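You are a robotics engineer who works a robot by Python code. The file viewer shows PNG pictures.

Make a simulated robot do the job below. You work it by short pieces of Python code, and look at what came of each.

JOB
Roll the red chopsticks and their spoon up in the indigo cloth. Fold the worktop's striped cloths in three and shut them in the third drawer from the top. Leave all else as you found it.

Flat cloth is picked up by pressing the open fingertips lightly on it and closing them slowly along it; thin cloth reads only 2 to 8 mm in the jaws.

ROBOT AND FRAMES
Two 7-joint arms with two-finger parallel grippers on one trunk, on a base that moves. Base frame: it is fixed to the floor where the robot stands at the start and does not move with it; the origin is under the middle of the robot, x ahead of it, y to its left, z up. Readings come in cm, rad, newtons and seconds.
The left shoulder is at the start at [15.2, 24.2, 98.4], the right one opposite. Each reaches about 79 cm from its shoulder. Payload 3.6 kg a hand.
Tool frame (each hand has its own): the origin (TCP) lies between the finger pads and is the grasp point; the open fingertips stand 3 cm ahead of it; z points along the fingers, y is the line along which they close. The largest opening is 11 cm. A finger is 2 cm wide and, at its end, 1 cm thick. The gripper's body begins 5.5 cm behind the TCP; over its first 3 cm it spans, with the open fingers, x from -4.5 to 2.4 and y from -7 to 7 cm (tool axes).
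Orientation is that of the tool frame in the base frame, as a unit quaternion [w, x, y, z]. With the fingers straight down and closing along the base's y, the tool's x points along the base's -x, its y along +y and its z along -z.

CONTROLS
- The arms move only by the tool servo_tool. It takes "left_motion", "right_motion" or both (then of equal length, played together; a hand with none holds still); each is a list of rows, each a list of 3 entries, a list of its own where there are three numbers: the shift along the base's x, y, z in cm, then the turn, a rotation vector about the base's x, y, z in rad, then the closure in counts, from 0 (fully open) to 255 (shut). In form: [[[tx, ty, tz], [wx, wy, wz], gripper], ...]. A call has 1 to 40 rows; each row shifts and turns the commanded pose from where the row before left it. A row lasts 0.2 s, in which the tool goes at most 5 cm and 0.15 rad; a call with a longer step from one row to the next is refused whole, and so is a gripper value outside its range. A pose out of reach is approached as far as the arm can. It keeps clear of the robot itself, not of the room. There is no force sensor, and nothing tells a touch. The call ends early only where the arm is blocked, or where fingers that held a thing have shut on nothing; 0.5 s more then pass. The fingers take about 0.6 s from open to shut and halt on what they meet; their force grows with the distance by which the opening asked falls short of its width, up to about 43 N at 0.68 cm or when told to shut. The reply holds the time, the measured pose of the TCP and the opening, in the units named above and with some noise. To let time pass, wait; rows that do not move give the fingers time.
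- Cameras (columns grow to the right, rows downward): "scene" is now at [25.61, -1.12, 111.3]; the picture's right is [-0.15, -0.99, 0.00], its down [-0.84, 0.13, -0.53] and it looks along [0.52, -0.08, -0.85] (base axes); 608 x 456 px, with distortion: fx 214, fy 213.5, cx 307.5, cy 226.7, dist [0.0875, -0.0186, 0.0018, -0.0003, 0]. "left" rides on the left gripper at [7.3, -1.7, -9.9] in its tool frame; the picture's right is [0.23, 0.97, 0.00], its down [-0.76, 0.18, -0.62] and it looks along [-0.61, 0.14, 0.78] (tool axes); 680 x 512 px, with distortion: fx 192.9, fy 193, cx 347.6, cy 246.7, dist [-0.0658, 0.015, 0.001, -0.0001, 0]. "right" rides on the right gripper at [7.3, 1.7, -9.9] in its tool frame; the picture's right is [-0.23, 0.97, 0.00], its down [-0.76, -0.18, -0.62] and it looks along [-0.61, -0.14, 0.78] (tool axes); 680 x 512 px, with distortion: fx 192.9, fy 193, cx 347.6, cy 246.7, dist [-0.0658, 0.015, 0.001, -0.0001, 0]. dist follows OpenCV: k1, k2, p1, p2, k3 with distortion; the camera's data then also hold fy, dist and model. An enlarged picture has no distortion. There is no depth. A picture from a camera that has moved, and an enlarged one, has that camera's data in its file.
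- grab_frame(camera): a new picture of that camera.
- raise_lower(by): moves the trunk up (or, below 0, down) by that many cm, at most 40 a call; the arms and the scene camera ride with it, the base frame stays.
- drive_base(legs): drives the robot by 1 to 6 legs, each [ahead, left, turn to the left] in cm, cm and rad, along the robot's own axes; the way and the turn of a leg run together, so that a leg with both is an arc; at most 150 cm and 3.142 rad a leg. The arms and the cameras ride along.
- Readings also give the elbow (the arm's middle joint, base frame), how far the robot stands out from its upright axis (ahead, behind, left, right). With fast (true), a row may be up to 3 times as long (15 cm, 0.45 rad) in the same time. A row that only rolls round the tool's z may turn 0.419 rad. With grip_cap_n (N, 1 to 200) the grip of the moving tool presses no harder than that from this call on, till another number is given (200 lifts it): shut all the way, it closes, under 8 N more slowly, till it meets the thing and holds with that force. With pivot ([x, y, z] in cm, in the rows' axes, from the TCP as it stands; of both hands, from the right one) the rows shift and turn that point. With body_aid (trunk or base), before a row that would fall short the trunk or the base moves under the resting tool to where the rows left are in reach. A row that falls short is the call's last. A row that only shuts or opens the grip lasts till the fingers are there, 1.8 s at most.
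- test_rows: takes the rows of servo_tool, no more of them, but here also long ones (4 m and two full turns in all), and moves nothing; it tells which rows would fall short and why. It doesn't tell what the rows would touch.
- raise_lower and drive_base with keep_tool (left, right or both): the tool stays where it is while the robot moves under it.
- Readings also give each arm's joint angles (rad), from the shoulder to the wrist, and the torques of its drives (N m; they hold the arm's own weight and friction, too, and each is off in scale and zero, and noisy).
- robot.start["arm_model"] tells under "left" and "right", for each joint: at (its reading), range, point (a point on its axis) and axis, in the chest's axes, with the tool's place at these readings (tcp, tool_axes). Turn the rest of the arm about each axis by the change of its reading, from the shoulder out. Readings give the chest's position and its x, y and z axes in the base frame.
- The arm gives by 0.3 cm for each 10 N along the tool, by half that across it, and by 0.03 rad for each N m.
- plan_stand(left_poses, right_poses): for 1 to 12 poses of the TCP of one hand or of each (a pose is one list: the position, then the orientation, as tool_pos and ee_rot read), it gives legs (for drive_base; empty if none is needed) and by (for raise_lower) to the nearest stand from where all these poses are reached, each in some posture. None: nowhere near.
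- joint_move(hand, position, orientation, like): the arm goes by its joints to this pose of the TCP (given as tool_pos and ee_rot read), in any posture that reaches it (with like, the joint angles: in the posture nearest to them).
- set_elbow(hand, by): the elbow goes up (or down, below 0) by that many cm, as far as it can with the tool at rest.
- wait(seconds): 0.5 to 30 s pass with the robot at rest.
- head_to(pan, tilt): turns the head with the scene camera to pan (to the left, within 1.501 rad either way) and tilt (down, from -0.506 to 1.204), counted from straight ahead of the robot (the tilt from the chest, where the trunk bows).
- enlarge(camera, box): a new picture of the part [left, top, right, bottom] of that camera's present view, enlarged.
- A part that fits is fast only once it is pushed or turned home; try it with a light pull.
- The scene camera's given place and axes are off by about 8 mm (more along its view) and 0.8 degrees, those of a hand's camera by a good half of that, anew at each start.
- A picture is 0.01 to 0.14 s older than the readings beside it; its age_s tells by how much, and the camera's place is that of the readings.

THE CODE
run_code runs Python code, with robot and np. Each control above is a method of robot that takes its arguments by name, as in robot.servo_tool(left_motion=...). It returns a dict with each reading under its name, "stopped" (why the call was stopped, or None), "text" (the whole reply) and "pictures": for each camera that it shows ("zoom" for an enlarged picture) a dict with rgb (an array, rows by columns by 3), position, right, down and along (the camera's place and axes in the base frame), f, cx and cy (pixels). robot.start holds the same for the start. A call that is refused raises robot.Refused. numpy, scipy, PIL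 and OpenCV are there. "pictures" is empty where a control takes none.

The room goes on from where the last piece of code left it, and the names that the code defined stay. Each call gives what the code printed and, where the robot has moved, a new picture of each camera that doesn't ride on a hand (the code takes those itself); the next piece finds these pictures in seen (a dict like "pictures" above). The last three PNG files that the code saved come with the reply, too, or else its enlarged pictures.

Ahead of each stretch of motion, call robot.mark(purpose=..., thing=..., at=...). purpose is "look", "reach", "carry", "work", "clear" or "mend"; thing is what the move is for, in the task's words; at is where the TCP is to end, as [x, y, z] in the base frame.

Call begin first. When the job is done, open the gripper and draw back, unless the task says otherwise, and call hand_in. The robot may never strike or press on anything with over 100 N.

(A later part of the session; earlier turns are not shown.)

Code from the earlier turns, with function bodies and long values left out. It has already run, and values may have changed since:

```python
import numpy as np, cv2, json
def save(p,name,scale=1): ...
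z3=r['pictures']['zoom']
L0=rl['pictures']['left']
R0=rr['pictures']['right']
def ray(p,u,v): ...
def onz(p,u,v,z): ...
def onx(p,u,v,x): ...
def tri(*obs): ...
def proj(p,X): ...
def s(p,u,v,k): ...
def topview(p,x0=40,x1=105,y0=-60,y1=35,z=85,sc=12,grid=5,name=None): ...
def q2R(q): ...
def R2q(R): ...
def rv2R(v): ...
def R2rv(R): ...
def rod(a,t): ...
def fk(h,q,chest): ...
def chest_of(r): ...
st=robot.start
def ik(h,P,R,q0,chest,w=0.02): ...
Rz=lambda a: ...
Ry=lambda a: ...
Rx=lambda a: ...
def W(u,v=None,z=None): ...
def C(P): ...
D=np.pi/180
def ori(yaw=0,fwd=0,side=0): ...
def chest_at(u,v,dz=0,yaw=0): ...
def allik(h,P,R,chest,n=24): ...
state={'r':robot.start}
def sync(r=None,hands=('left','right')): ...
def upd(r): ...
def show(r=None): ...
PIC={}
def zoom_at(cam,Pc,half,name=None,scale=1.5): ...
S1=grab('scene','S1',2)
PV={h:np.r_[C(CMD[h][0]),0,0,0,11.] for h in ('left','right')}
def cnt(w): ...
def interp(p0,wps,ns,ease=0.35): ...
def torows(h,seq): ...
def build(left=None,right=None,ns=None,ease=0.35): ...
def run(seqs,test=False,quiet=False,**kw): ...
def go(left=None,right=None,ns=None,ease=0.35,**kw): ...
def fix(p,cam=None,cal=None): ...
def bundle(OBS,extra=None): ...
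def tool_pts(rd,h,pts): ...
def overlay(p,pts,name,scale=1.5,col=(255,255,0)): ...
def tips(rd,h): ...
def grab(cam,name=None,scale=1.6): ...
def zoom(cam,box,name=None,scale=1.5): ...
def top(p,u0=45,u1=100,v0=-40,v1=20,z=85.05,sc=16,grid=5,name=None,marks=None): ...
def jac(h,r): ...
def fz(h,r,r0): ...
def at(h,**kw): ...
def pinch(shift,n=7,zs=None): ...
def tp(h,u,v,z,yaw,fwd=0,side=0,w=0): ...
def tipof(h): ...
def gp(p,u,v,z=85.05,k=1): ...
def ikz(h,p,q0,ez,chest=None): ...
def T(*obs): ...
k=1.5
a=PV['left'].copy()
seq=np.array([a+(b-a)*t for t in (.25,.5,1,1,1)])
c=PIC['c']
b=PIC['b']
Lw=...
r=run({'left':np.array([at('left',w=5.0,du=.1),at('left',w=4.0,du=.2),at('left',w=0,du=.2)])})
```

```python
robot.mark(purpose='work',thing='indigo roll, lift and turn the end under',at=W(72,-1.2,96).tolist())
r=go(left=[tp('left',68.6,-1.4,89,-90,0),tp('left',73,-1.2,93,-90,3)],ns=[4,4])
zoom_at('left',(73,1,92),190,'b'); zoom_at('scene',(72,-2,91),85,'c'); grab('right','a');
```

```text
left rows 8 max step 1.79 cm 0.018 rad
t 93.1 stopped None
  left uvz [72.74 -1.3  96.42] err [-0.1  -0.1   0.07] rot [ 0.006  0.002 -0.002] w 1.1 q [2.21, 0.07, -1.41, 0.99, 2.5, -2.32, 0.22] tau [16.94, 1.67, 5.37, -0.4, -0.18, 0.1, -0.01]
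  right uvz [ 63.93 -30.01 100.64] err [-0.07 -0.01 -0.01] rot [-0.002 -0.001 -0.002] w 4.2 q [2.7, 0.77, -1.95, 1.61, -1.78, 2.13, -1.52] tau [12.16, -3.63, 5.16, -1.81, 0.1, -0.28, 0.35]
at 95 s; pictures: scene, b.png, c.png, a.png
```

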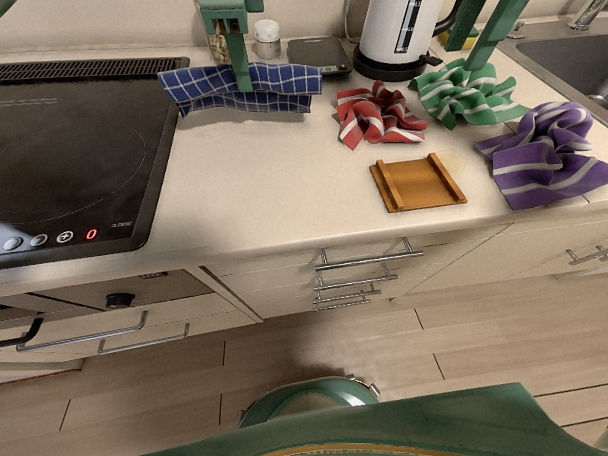

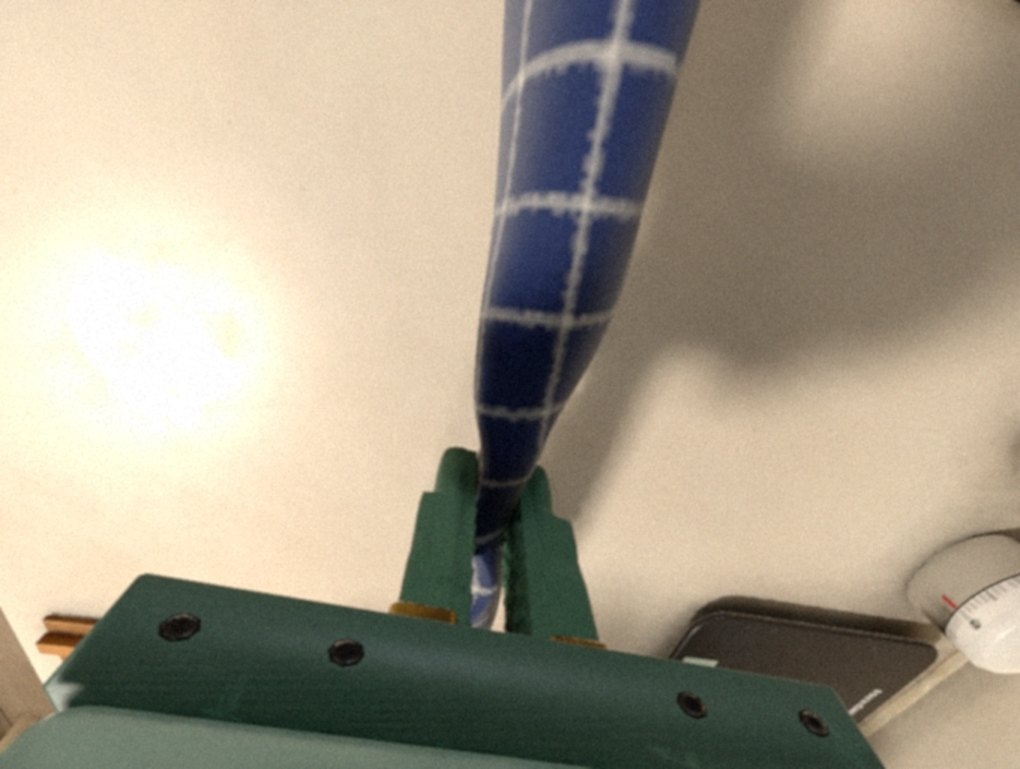

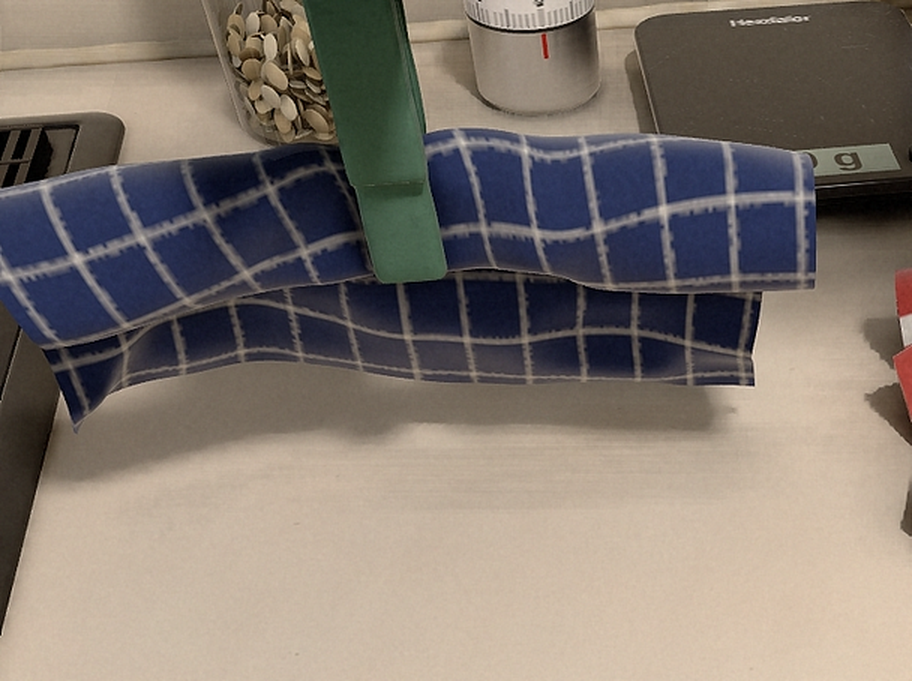

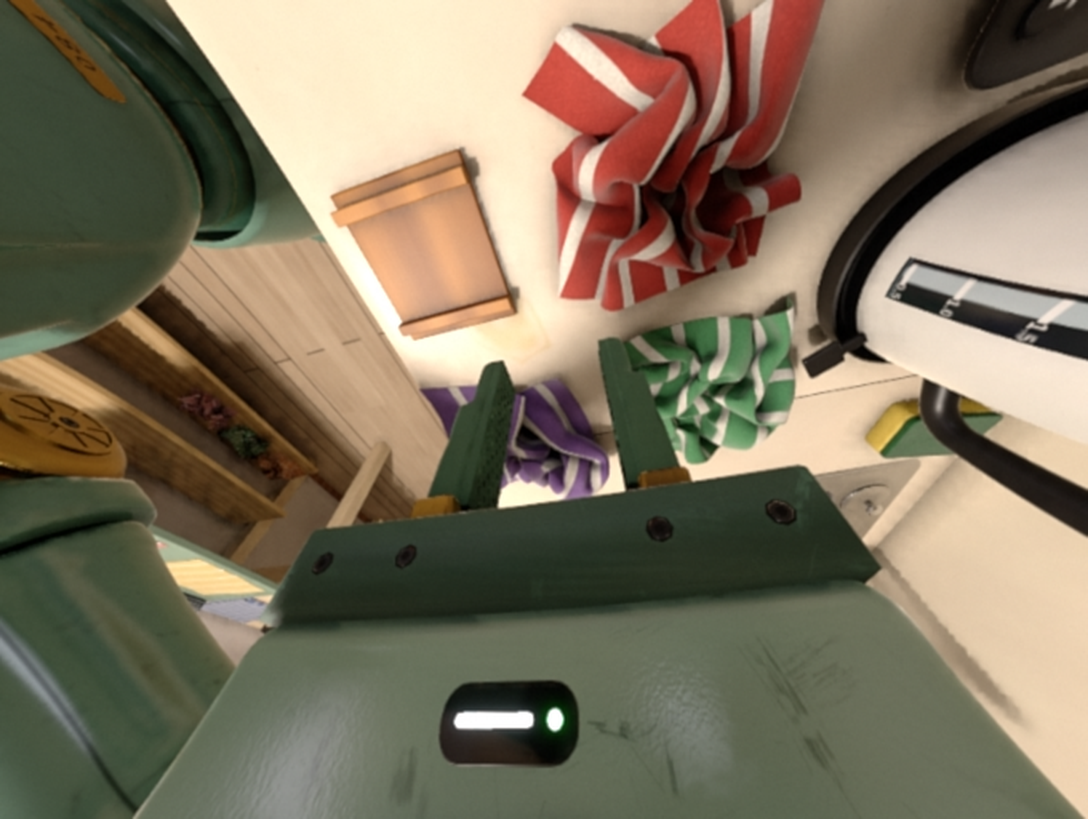

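```python
Lw=[tp('left',78.5,-0.7,90.5,-90,10),tp('left',83.5,-0.3,88.2,-90,22),tp('left',87.4,0,86.25,-90,40)]
rt=go(left=Lw,ns=[4,4,5],test=True)
if 'every row is in reach' in rt['text']:
    robot.mark(purpose='carry',thing='indigo roll, lay it on its end',at=W(Lw[-1][:3]).tolist())
    r=go(left=Lw,ns=[4,4,5])
    zoom_at('left',(86,4,86),190,'b'); zoom_at('scene',(85,0,87),70,'c');
```

```text
left rows 13 max step 1.74 cm 0.075 rad
every row is in reach
left rows 13 max step 1.74 cm 0.075 rad
t 99.0 stopped None
  left uvz [85.34 -0.13 88.9 ] err [-0.13 -0.13  0.  ] rot [ 0.     0.002 -0.001] w 1.1 q [1.96, 0.14, -1.41, 1.12, 1.4, -1.58, -0.1] tau [17.6, 0.5, 5.82, 0.13, -0.44, 0.06, -0.06]
  right uvz [ 63.93 -30.01 100.64] err [-0.07 -0.01 -0.01] rot [-0.002 -0.001 -0.002] w 4.2 q [2.7, 0.77, -1.95, 1.61, -1.78, 2.13, -1.52] tau [12.19, -4.16, 5.04, -1.78, 0.08, -0.29, 0.37]
at 99 s; pictures: scene, b.png, c.png
```

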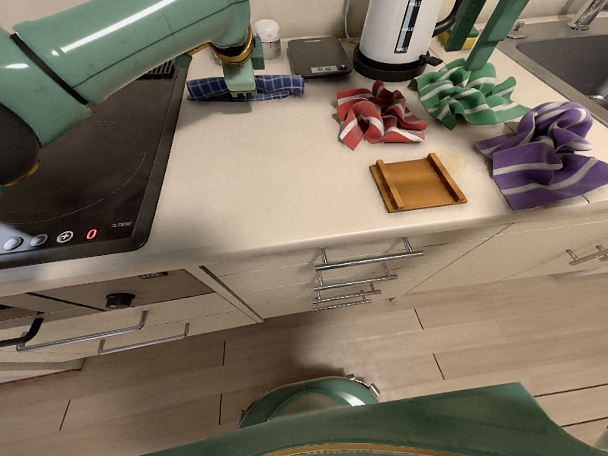

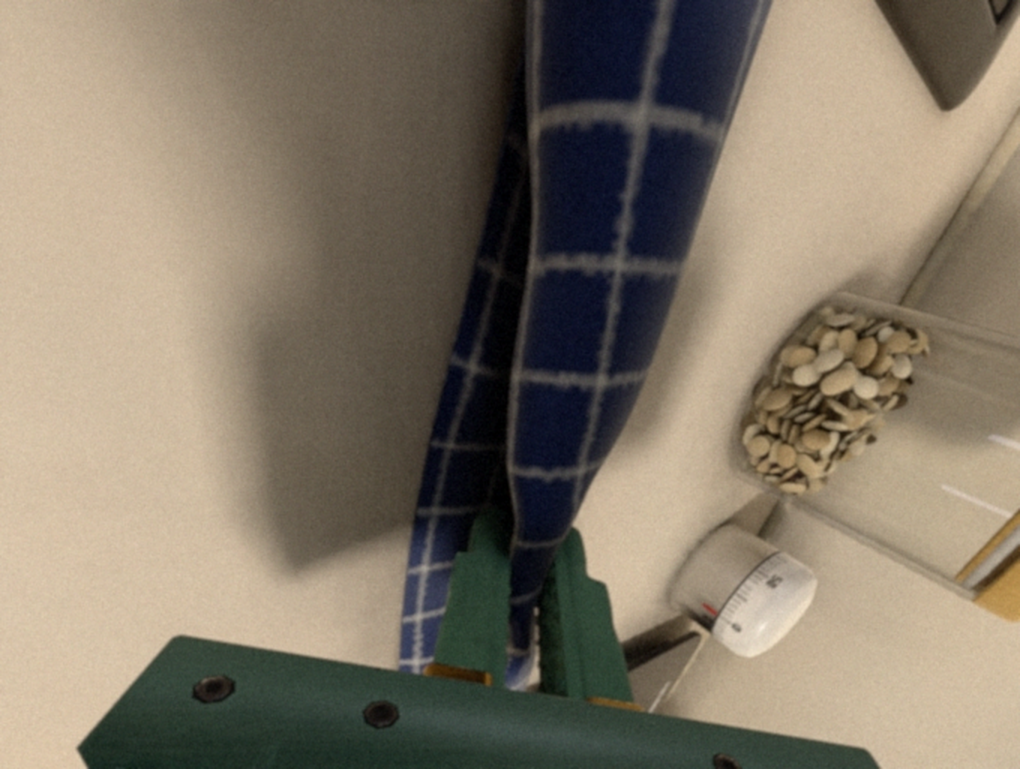

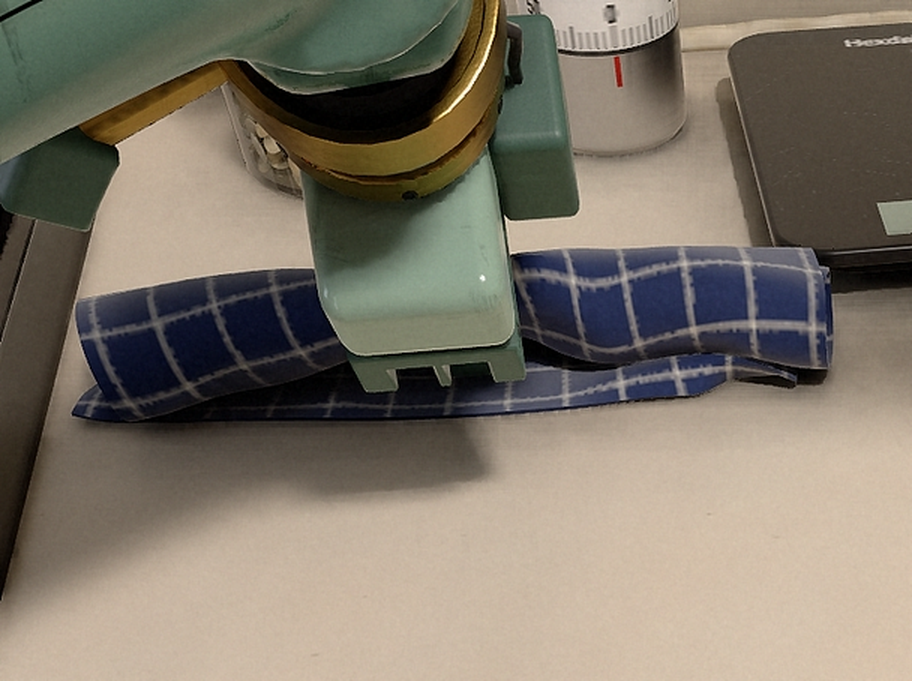

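```python
robot.mark(purpose='clear',thing='indigo roll',at=W(78,2,98).tolist())
c40,s40=np.cos(40*D),np.sin(40*D)
r=go(left=[tp('left',87.4+1.5*c40,0,86.25+1.5*s40,-90,40,0,4.4)],ns=[4],ease=1,quiet=True)
zoom_at('scene',(85,0,87),70,'a');
r=go(left=[tp('left',85.8,0,89.3,-90,40,0,4.4),tp('left',82,1,94,-90,32,0,4.4)],ns=[6,4])
zoom_at('left',(86,2,86),130,'b'); zoom_at('scene',(85,0,87),70,'c');
```

```text
left rows 10 max step 1.89 cm 0.047 rad
t 102.6 stopped None
  left uvz [80.31  0.9  96.92] err [-0.1  -0.1   0.03] rot [-0.002 -0.002 -0.003] w 4.44 q [2.12, 0.19, -1.34, 1.21, 1.77, -1.91, 0.02] tau [17.05, 0.21, 6.04, -0.61, -0.51, 0.02, -0.08]
  right uvz [ 63.94 -30.02 100.62] err [-0.06 -0.02 -0.03] rot [-0.003  0.    -0.002] w 4.2 q [2.7, 0.77, -1.95, 1.61, -1.78, 2.13, -1.52] tau [12.64, -3.79, 5.11, -1.71, 0.07, -0.27, 0.37]
at 103 s; pictures: scene, a.png, b.png, c.png
```

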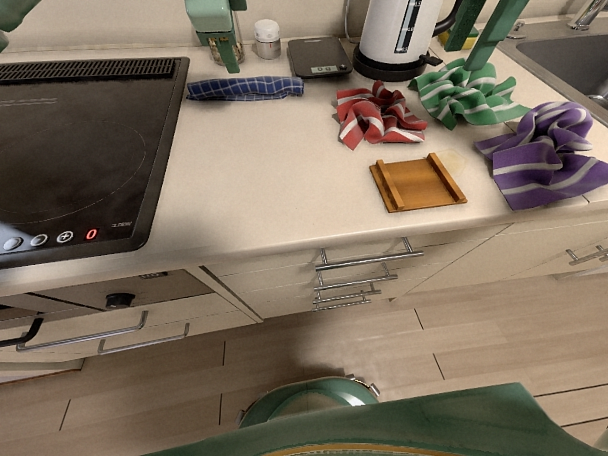

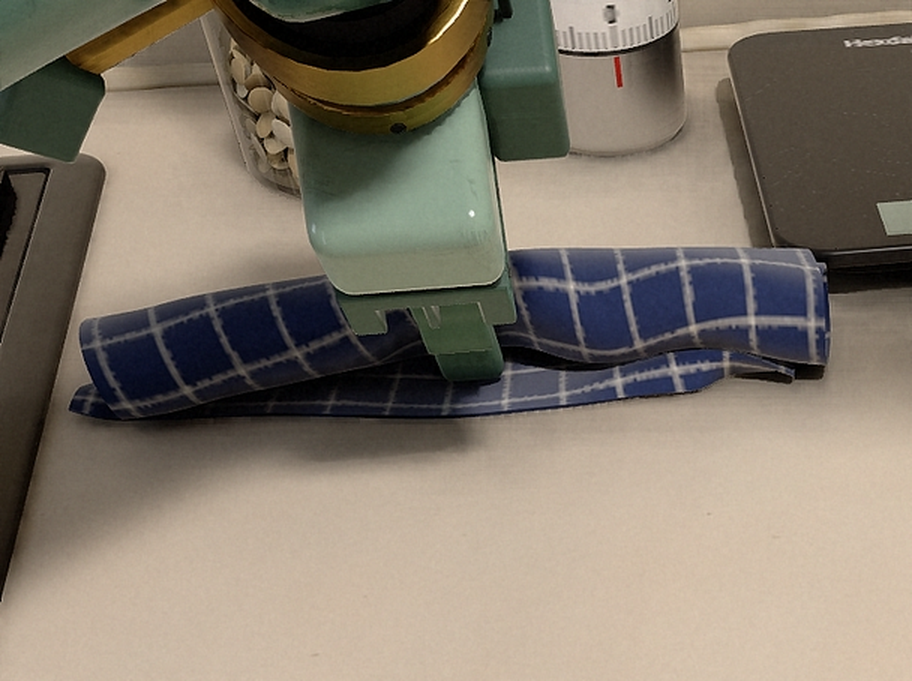

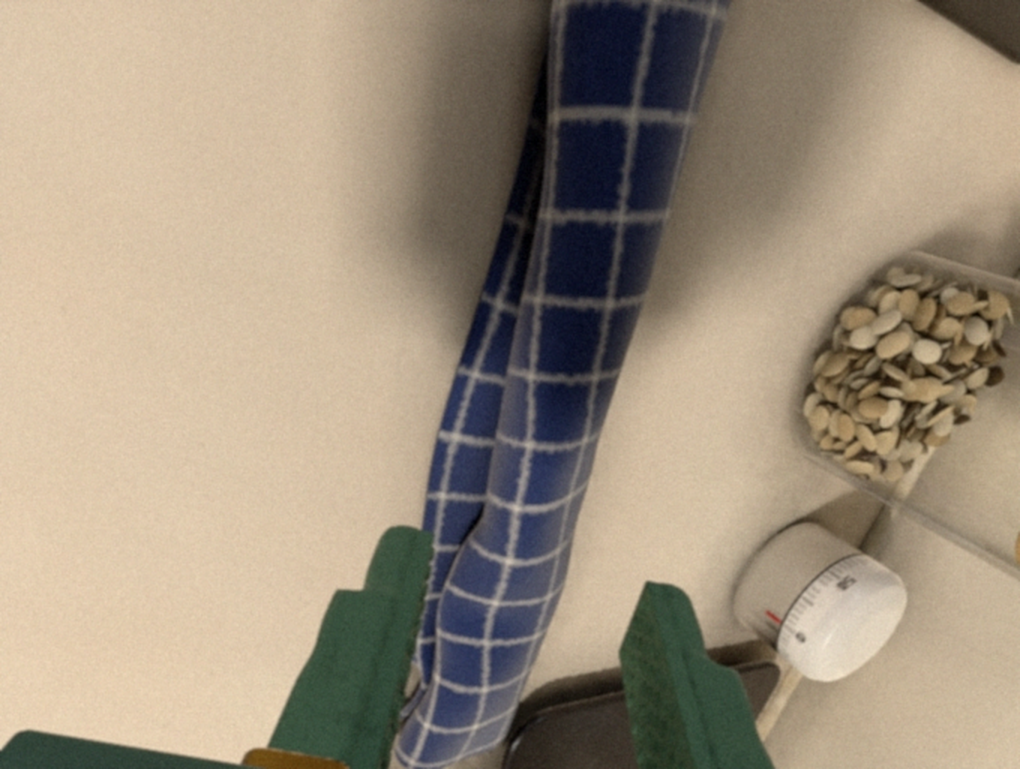

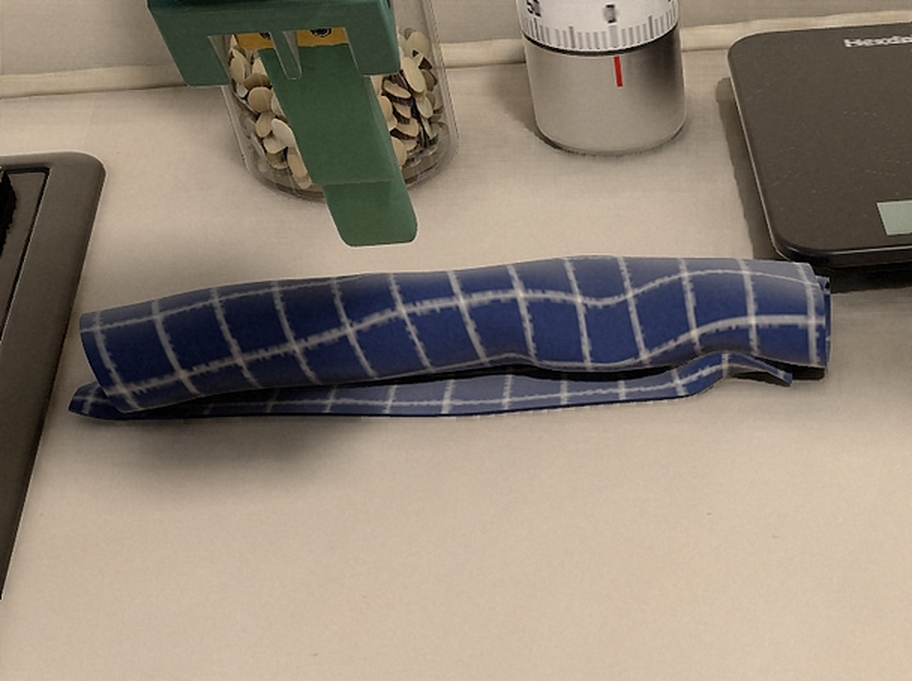

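```python
c=PIC['c'];b=PIC['b']
print('lip',[gp(c,u,v,85.1,k) for u,v in [(68,411),(270,417),(440,417),(690,396),(792,382)]])
print('lip L',[gp(b,u,v,85.1,k) for u,v in [(520,160),(485,290),(438,440),(422,520)]])
print('far sil',[gp(b,u,v,86.5,k) for u,v in [(720,20),(668,220),(600,430),(560,600)]])
print('near sil',[gp(b,u,v,86.5,k) for u,v in [(552,20),(538,220),(495,440),(440,600)]])
zoom_at('scene',(75,-25,87),62,'zs_red',1.7); zoom_at('right',(75,-25,87),130,'zr_red',1.5)
zoom_at('scene',(66,-46,87),105,'zs_gp',1.7);
```

```text
lip [array([85.39, 13.27, 85.1 ]), array([84.01,  6.6 , 85.1 ]), array([83.16,  1.03, 85.1 ]), array([83.17, -7.28, 85.1 ]), array([ 83.52, -10.78,  85.1 ])]
lip L [array([85.09,  8.16, 85.1 ]), array([84.72,  5.14, 85.1 ]), array([83.97,  0.89, 85.1 ]), array([83.83, -1.79, 85.1 ])]
far sil [array([89.07, 11.9 , 86.5 ]), array([89.29,  7.8 , 86.5 ]), array([89.03,  1.91, 86.5 ]), array([89.48, -4.66, 86.5 ])]
near sil [array([84.4 , 10.69, 86.5 ]), array([85.06,  7.11, 86.5 ]), array([85.09,  1.49, 86.5 ]), array([84.19, -4.06, 86.5 ])]
at 103 s; pictures: zs_red.png, zr_red.png, zs_gp.png
```

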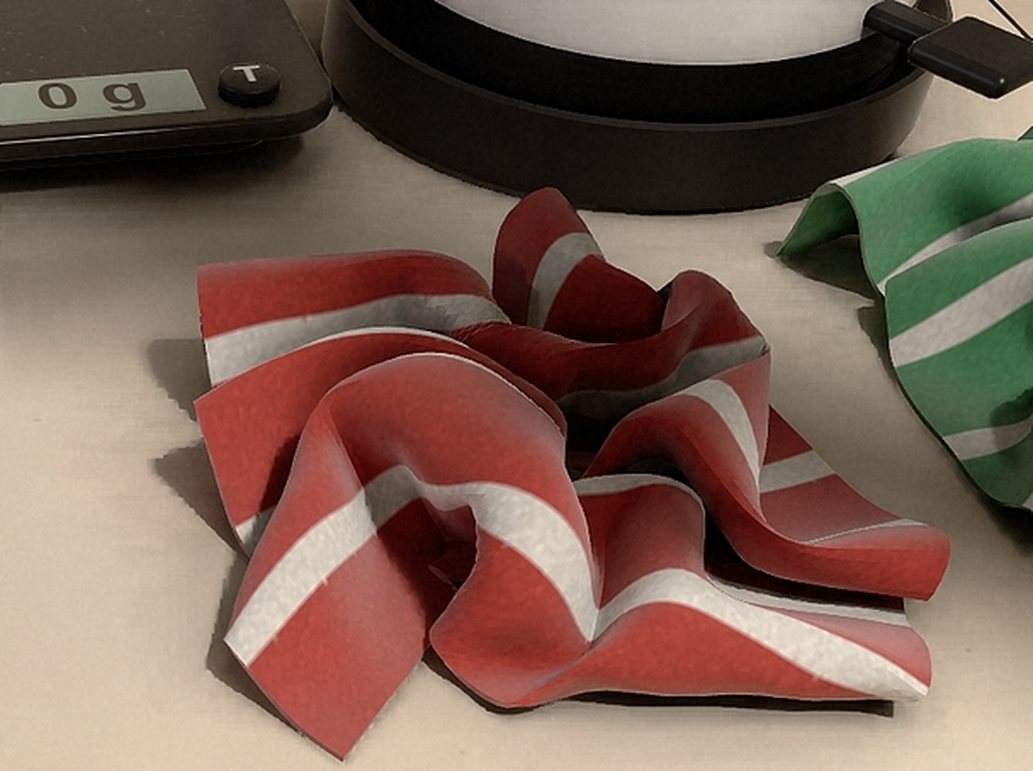

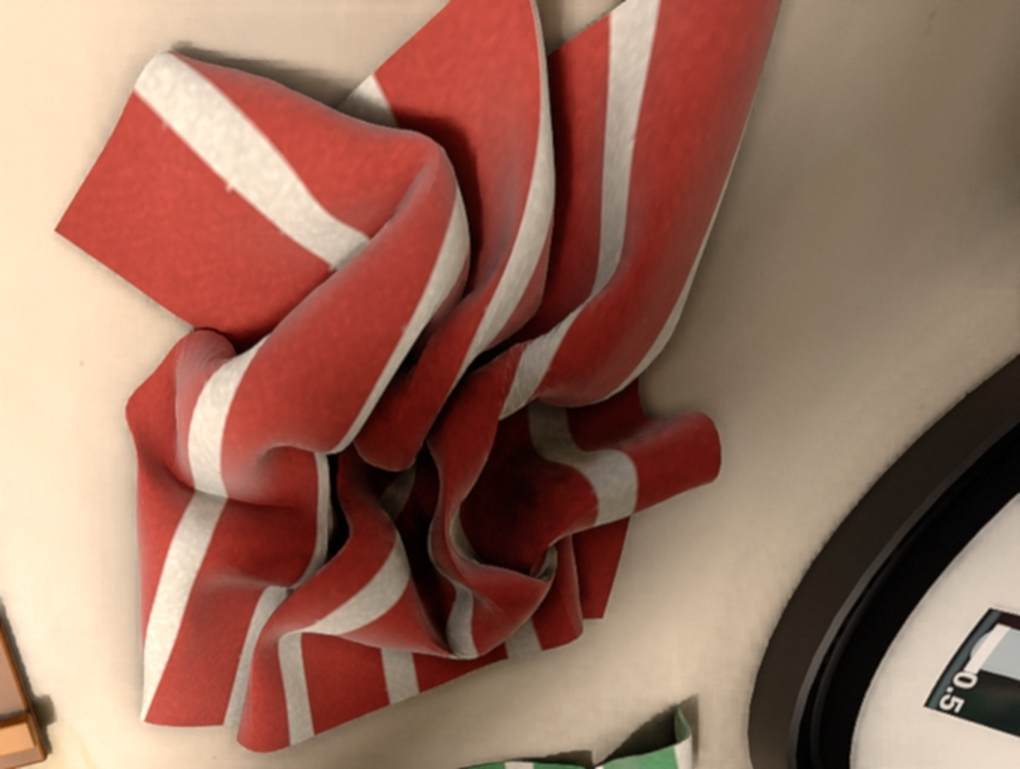

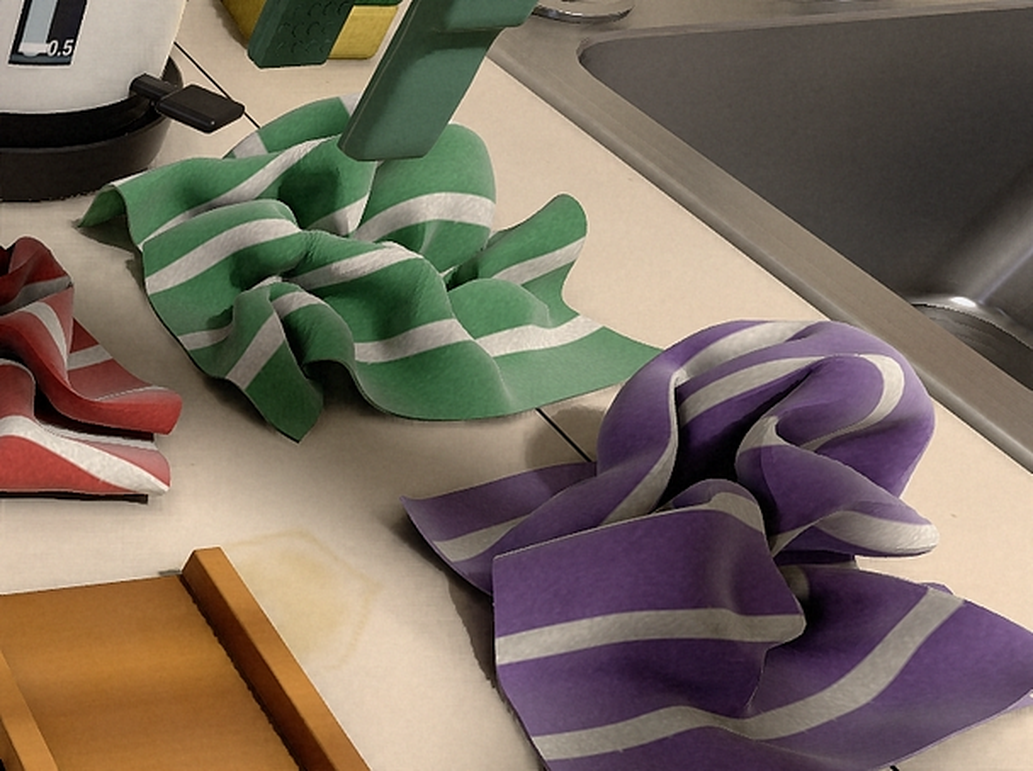

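```python
def handcam(h,Pc,R):
    ref={'left':L0,'right':R0}[h]; R_ref=q2R(st[h+'_ee_rot']); P_ref=np.array(st[h+'_tool_pos'])
    q={k_:ref[k_] for k_ in('f','fy','cx','cy','dist')}; q['cam']=h
    M=R@R_ref.T
    q['position']=W(Pc)+M@(ref['position']-P_ref)
    for k_ in('right','down','along'): q[k_]=M@ref[k_]
    return q
def onv(p,u,v,vv,k=1):
    o,d=ray(fix(p),(u+.5)/k-.5,(v+.5)/k-.5); o=C(o);d=C(d); return (o+d*(vv-o[1])/d[1]).round(1)
def onu(p,u,v,uu,k=1):
    o,d=ray(fix(p),(u+.5)/k-.5,(v+.5)/k-.5); o=C(o);d=C(d); return (o+d*(uu-o[0])/d[0]).round(1)
q=handcam('left',(52.45,7.91,89.66),ori(-90))
for uv in [(447,170),(440,215),(417,205),(410,240),(380,280),(350,305),(342,290),(308,340)]: print(uv,onv(q,*uv,-4,1.6))
# drawer fronts
print('post feet',tri((fix(z3),182,143),s(fix(S1),643,497,2)), C(tri((fix(z3),195,281),s(fix(S1),637,583,2))[0]))
for uv in [(0,240),(560,87),(0,307),(505,161),(38,348),(468,217),(66,402),(424,280),(605,38),(2,338)]: print(uv,onu(z3,*uv,50.0))
zoom('scene',[180,215,460,345],'a',1.8);
```

```text
(447, 170) [ -17.6   -4.  -143.9]
(440, 215) [21.2 -4.   0.2]
(417, 205) [12.3 -4.  -6.5]
(410, 240) [24.3 -4.  31.2]
(380, 280) [28.6 -4.  54.5]
(350, 305) [29.1 -4.  63.8]
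(342, 290) [26.2 -4.  60.2]
(308, 340) [29.5 -4.  72.7]
post feet (array([51.37, -2.38, 75.06]), [0.13, 0.13]) [ 47.8186421  -10.33814141  54.2       ]
(0, 240) [50.   4.7 68.9]
(560, 87) [ 50.  -47.2  68.8]
(0, 307) [50.   8.5 56.7]
(505, 161) [ 50.  -47.1  56.3]
(38, 348) [50.   8.4 43. ]
(468, 217) [ 50.  -47.9  42.8]
(66, 402) [50.  10.8 17.2]
(424, 280) [ 50.  -48.7  20.8]
(605, 38) [ 50.  -48.3  74.7]
(2, 338) [50.  10.6 49.1]
at 103 s; pictures: a.png
```

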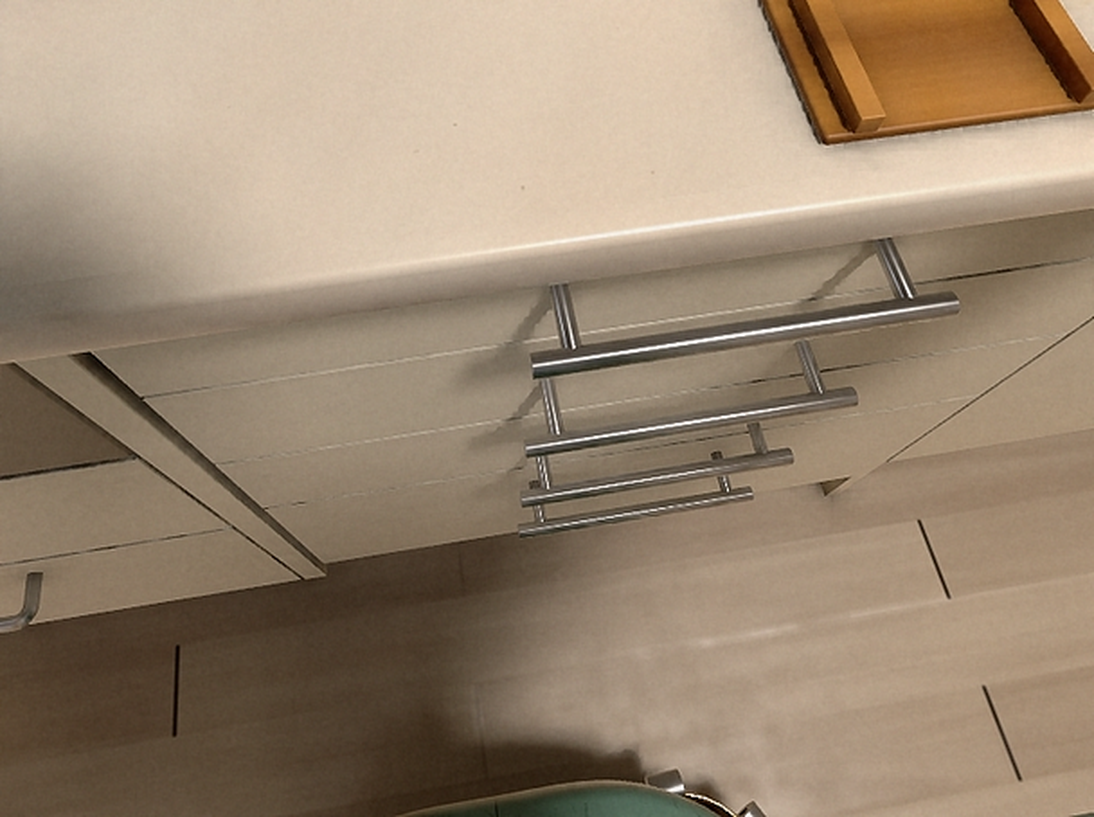

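```python
print('corner',T(('zs_red',342,761,1.7),('zr_red',55,230,1.5)))
print('stripe a',T(('zs_red',246,667,1.7),('zr_red',135,89,1.5)))
print('stripe b',T(('zs_red',224,640,1.7),('zr_red',165,52,1.5)))
print('nub',T(('zs_red',325,580,1.7),('zr_red',230,188,1.5)))
print('edge2',gp(PIC['zs_red'],423,655,85.2,1.7),gp(PIC['zr_red'],193,327,85.2,1.5))
print('corner planes',gp(PIC['zs_red'],342,761,85.1,1.7),gp(PIC['zr_red'],55,230,85.1,1.5))
g=PIC['zs_gp']
print('purple stripes',[gp(g,u,v,86,1.7) for u,v in [(497,652),(530,748),(940,597)]])
top(grab('scene'),44,92,-66,-12,z=85.5,sc=18,name='t1');
```

```text
corner (array([ 64.66, -18.64,  84.83]), [0.02, 0.02])
stripe a (array([ 67.18, -17.01,  85.53]), [0.03, 0.03])
stripe b (array([ 67.95, -16.68,  85.69]), [0.04, 0.04])
nub (array([ 68.96, -19.14,  86.23]), [0.03, 0.03])
edge2 [ 67.43 -21.16  85.2 ] [ 67.71 -21.34  85.2 ]
corner planes [ 64.36 -18.49  85.1 ] [ 64.67 -18.7   85.1 ]
purple stripes [array([ 54.41, -38.07,  86.  ]), array([ 50.58, -36.76,  86.  ]), array([ 54.51, -54.04,  86.  ])]
at 103 s; pictures: t1.png
```

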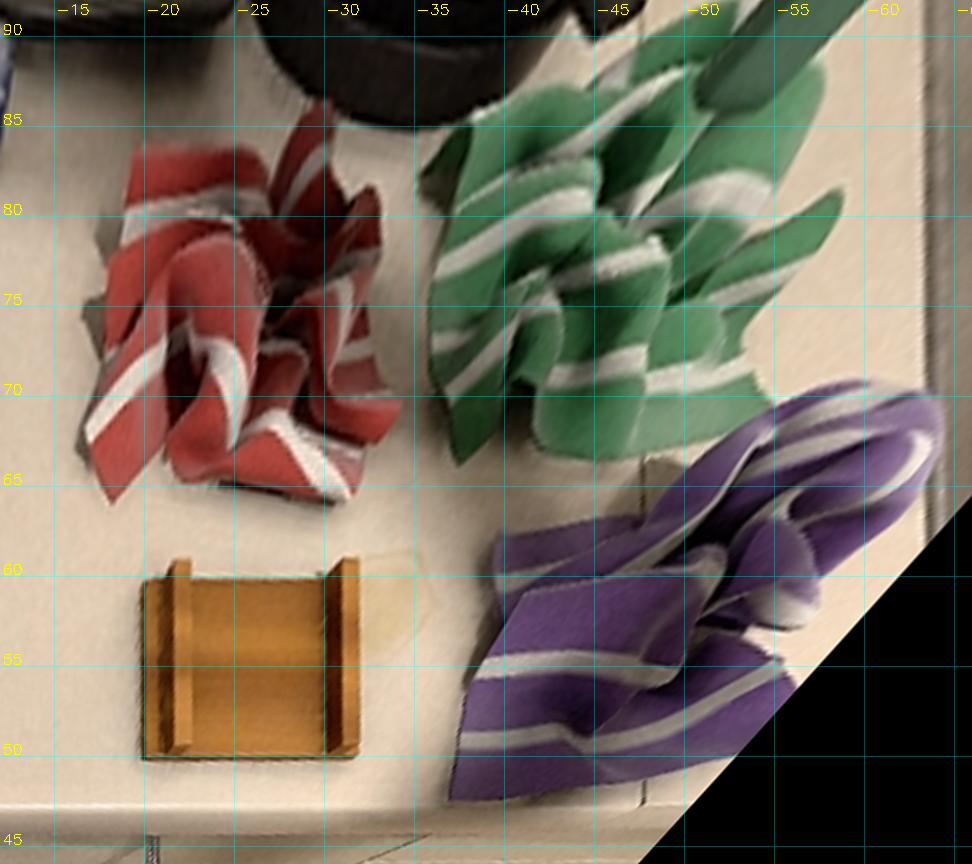

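```python
Lw=[np.array([72,12,101,-90,18,-30,4.4]),np.array([62,22,102,-90,0,-80,4.4])]
Rw=[tp('right',66,-21.5,93.5,-92,0,0,3.0),tp('right',66.5,-18.75,86.6,-94,0,0,2.4)]
rt=go(left=Lw,right=Rw,ns=[6,9],test=True)
if 'every row is in reach' in rt['text']:
    robot.mark(purpose='reach',thing='red striped cloth, corner',at=W(66.5,-18.75,87.6).tolist())
    r=go(left=Lw,right=Rw,ns=[6,9])
    zoom_at('right',(66,-18.7,85.2),100,'a'); zoom_at('scene',(66,-18.7,86),50,'b'); grab('left','c')
```

```text
left rows 15 max step 2.96 cm 0.125 rad
right rows 15 max step 2.08 cm 0.007 rad
every row is in reach
left rows 15 max step 2.96 cm 0.125 rad
right rows 15 max step 2.08 cm 0.007 rad
STOPPED time_s: 106.2
left_tool_pos: [57.75, 31.54, 102.07]
left_ee_rot: [0.484, 0.504, 0.588, -0.408]
left_gripper_width: 4.44
left_joint angles: [1.211, 0.841, -0.124, 1.688, 2.868, -1.878, -0.15]
left_joint torques: [12.14, 5.84, 4.0, 1.78, 0.51, 0.76, -0.01]
left_elbow: [33.41, 49.21, 86.31]
right_tool_pos: [68.59, -7.84, 89.29]
right_ee_rot: [-0.001, 0.674, 0.738, 0.002]
right_gripper_width: 2.56
right_joint angles: [2.365, 0.557, -1.827, 1.648, -1.803, 1.829, -1.04]
right_joint torques: [15.29, -1.46, 5.74, -1.07, 0.07, -0.3, 0.37]
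right_elbow: [55.38, -33.81, 109.0]
left joints allow a turn about the tool's z of: [3.316, -3.142]
right joints allow a turn about the tool's z of: [4.538, -1.92]
trunk travel left (down, up): [-10.5, 65.8]
robot x, y, heading: [8.34, -2.61, 0.159]
stands out: [64.0, 33.0, 54.0, 45.0]
chest position: [21.92, -0.44, 99.12]
chest axes: [[0.916, 0.1488, -0.3724], [-0.1604, 0.9871, -0.0001], [0.3676, 0.0598, 0.9281]]
head pan, tilt: [-0.154, 1.016]
stopped in row 15 (left hand): the arm was blocked; the commanded pose is now the measured one
t 106.2 stopped stopped in row 15 (left hand): the arm was blocked; the commanded pose is now the measured one
  left uvz [ 62.08  21.81 102.07] err [ 0.08 -0.19  0.07] rot [ 0.026 -0.008 -0.002] w 4.44 q [1.21, 0.84, -0.12, 1.69, 2.87, -1.88, -0.15] tau [12.14, 5.84, 4.0, 1.78, 0.51, 0.76, -0.01]
  right uvz [ 66.43 -18.8   89.29] err [-0.07 -0.05  0.04] rot [ 0.004 -0.002 -0.002] w 2.56 q [2.37, 0.56, -1.83, 1.65, -1.8, 1.83, -1.04] tau [15.29, -1.46, 5.74, -1.07, 0.07, -0.3, 0.37]
at 106 s; pictures: scene, a.png, b.png, c.png
```

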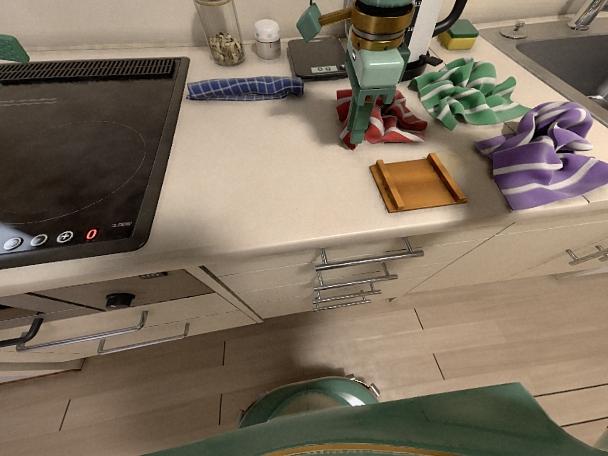

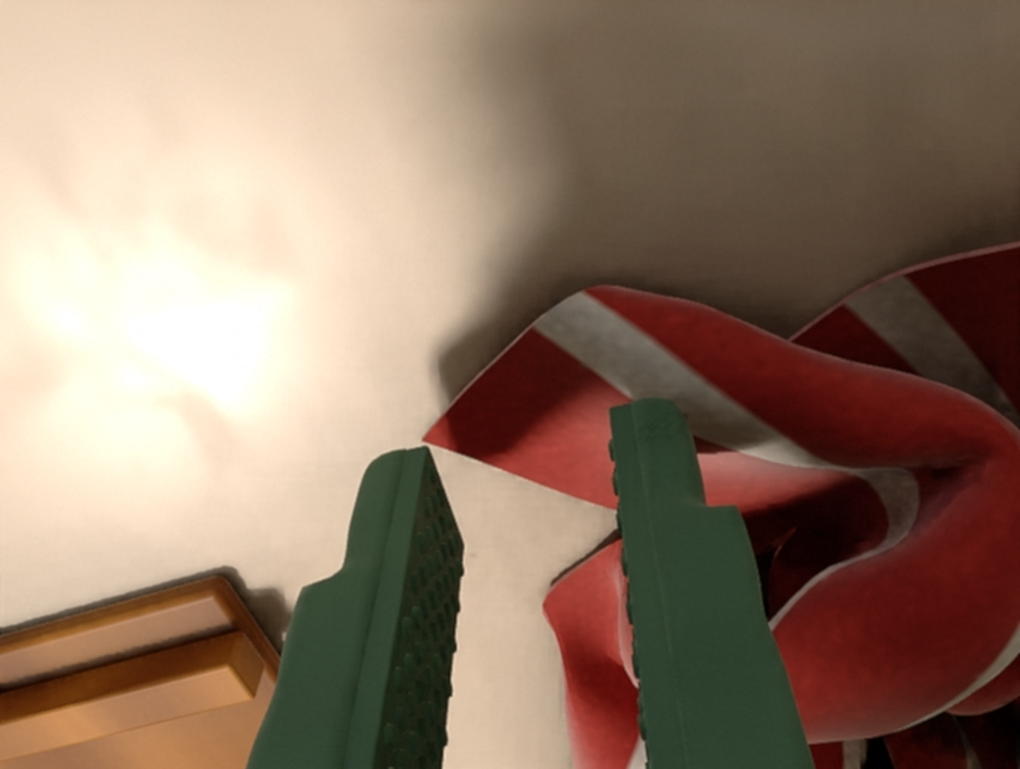

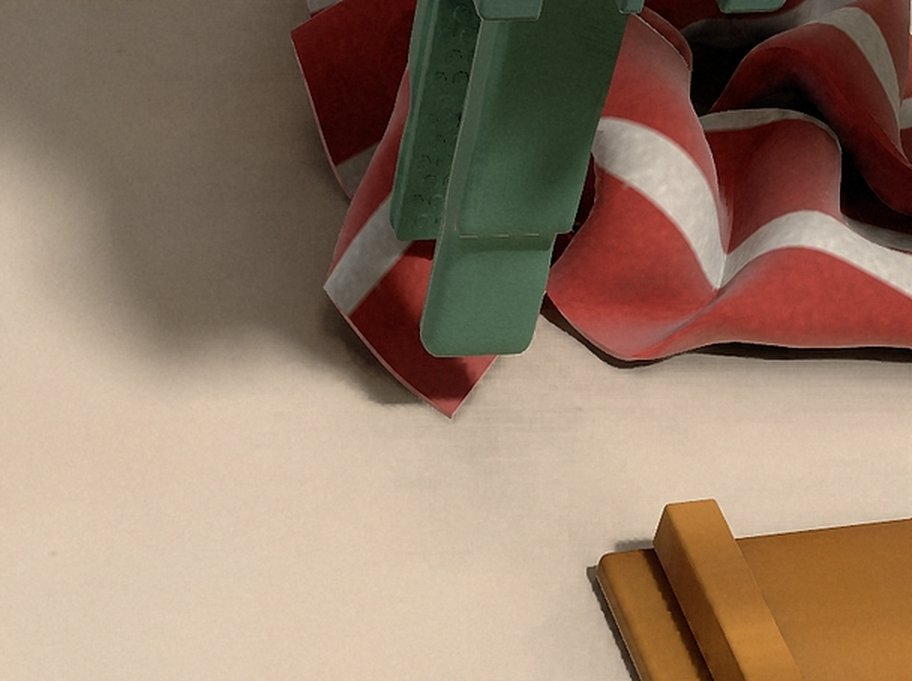

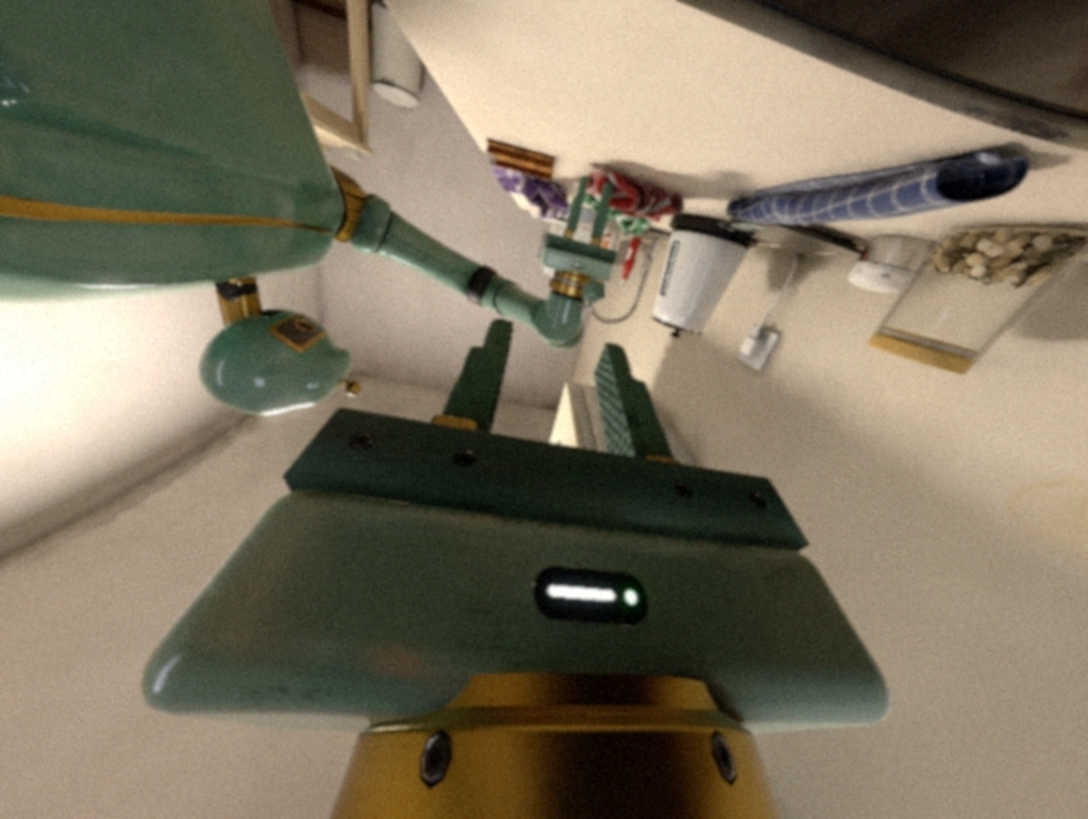

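```python
sync(); 
dat=[([2.606,1.035,-1.737,1.923,2.859,-2.299,1.761],[10.2,-4.1,5.7,-2.4]),([1.93,0.31,-1.19,1.23,2.38,-2.47,0.29],[17.15,0.62,5.43,0.75]),([1.74,0.59,-1.22,2.33,1.58,-2.36,0.74],[11.82,1.48,5.65,-0.68]),([2.03,0.61,-1.28,2.17,2.63,-2.26,0.84],[11.92,0.53,5.9,-1.07]),([2.13,0.27,-1.51,1.04,2.82,-2.48,0.23],[17.23,1.91,4.83,-0.45]),([2.21,0.2,-1.46,1.36,2.58,-2.23,0.42],[15.56,1.34,6.52,-1.84]),([1.96,0.14,-1.41,1.12,1.4,-1.58,-0.1],[17.6,0.5,5.82,0.13]),([2.12,0.19,-1.34,1.21,1.77,-1.91,0.02],[17.05,0.21,6.04,-0.61]),([2.07,0.21,-1.44,1.39,2.42,-2.18,0.39],[16.41,0.46,6.17,-0.43])]
ch=chest_of(state['r'])
def greg(h,q):
    P,R,pts,axs=fk(h,q,ch); g=np.array([0,0,9.81]); A=np.zeros((4,7))
    for j in range(4):
        for m,pt in enumerate([pts[3],pts[5],P]): A[j,m]=axs[j]@np.cross((pt-pts[j])/100,g)
        A[j,3+j]=1
    return A
A=np.vstack([greg('left',q) for q,_ in dat]); b_=np.concatenate([t for _,t in dat]); mm=np.linalg.lstsq(A,b_,rcond=None)[0]
print(mm.round(2),np.std(A@mm-b_).round(2))
qn=state['r']['left_joint angles']; print('expected',(greg('left',qn)@mm).round(2),'read',state['r']['left_joint torques'])
print('arm pts',[C(p_).round(1).tolist() for p_ in fk('left',qn,ch)[2][3:6]])
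zoom('scene',[0,170,200,320],'a')
for o in [(-90,0,-80),(-90,0,-45),(-90,30,-45),(-90,45,-45),(-90,60,-45),(-90,45,-60)]:
    print(o,C(ori(*o)[:,2]).round(2))
    for ez in (90,100,110):
        q,e,z=ikz('left',np.r_[60,8,103,o],np.array(qn),ez); print('   ',round(z),q.round(2),round(e,3))
```

```text
[ 2.68  1.68  0.27 -0.43  0.62 -0.18 -0.31] 0.36
expected [11.55  6.98  4.11  1.89] read [12.14, 5.84, 4.0, 1.78, 0.51, 0.76, -0.01]
arm pts [[40.9, 43.2, 86.3], [48.8, 43.8, 91.9], [62.0, 40.4, 105.9]]
(-90, 0, -80) [-0.   -0.98 -0.17]
    90 [ 1.43  0.89 -0.61  1.97  2.6  -1.2  -0.32] 0.0
    100 [ 2.02  1.1  -1.39  1.97  3.02 -0.91 -0.83] 0.0
    110 [ 2.72  1.   -2.27  1.97  3.64 -0.89 -1.39] 0.0
(-90, 0, -45) [ 0.   -0.71 -0.71]
    90 [ 1.57  0.34 -0.26  1.85  2.84 -2.7   0.94] 0.0
    100 [ 1.95  0.81 -0.95  1.85  2.62 -1.73  0.14] 0.0
    110 [ 2.54  0.9  -1.74  1.85  2.84 -1.32 -0.31] 0.0
(-90, 30, -45) [ 0.35 -0.71 -0.61]
    90 [ 1.53  0.57 -0.36  2.14  2.23 -2.08  0.22] 0.0
    100 [ 1.95  0.96 -0.97  2.14  2.17 -1.38 -0.14] 0.0
    110 [ 2.67  1.03 -1.83  2.14  2.33 -0.9  -0.47] 0.0
(-90, 45, -45) [ 0.5  -0.71 -0.5 ]
    90 [ 1.5   0.7  -0.41  2.27  1.96 -1.78 -0.05] 0.0
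    100 [ 1.96  1.04 -1.02  2.27  1.9  -1.17 -0.24] 0.0
    110 [ 2.76  1.08 -1.94  2.27  1.96 -0.68 -0.45] 0.0
(-90, 60, -45) [ 0.61 -0.71 -0.35]
    90 [ 1.45  0.82 -0.47  2.39  1.67 -1.47 -0.27] 0.0
    100 [ 1.97  1.12 -1.12  2.39  1.56 -0.95 -0.29] 0.0
    110 [ 2.84  1.11 -2.09  2.39  1.4  -0.5  -0.23] 0.0
(-90, 45, -60) [ 0.35 -0.87 -0.35]
    90 [ 1.43  0.86 -0.47  2.21  2.04 -1.3  -0.48] 0.0
    100 [ 1.98  1.15 -1.19  2.21  2.15 -0.79 -0.76] 0.0
    110 [ 2.84  1.1  -2.19  2.21  2.65 -0.43 -1.35] 0.0
at 106 s; pictures: a.png
```

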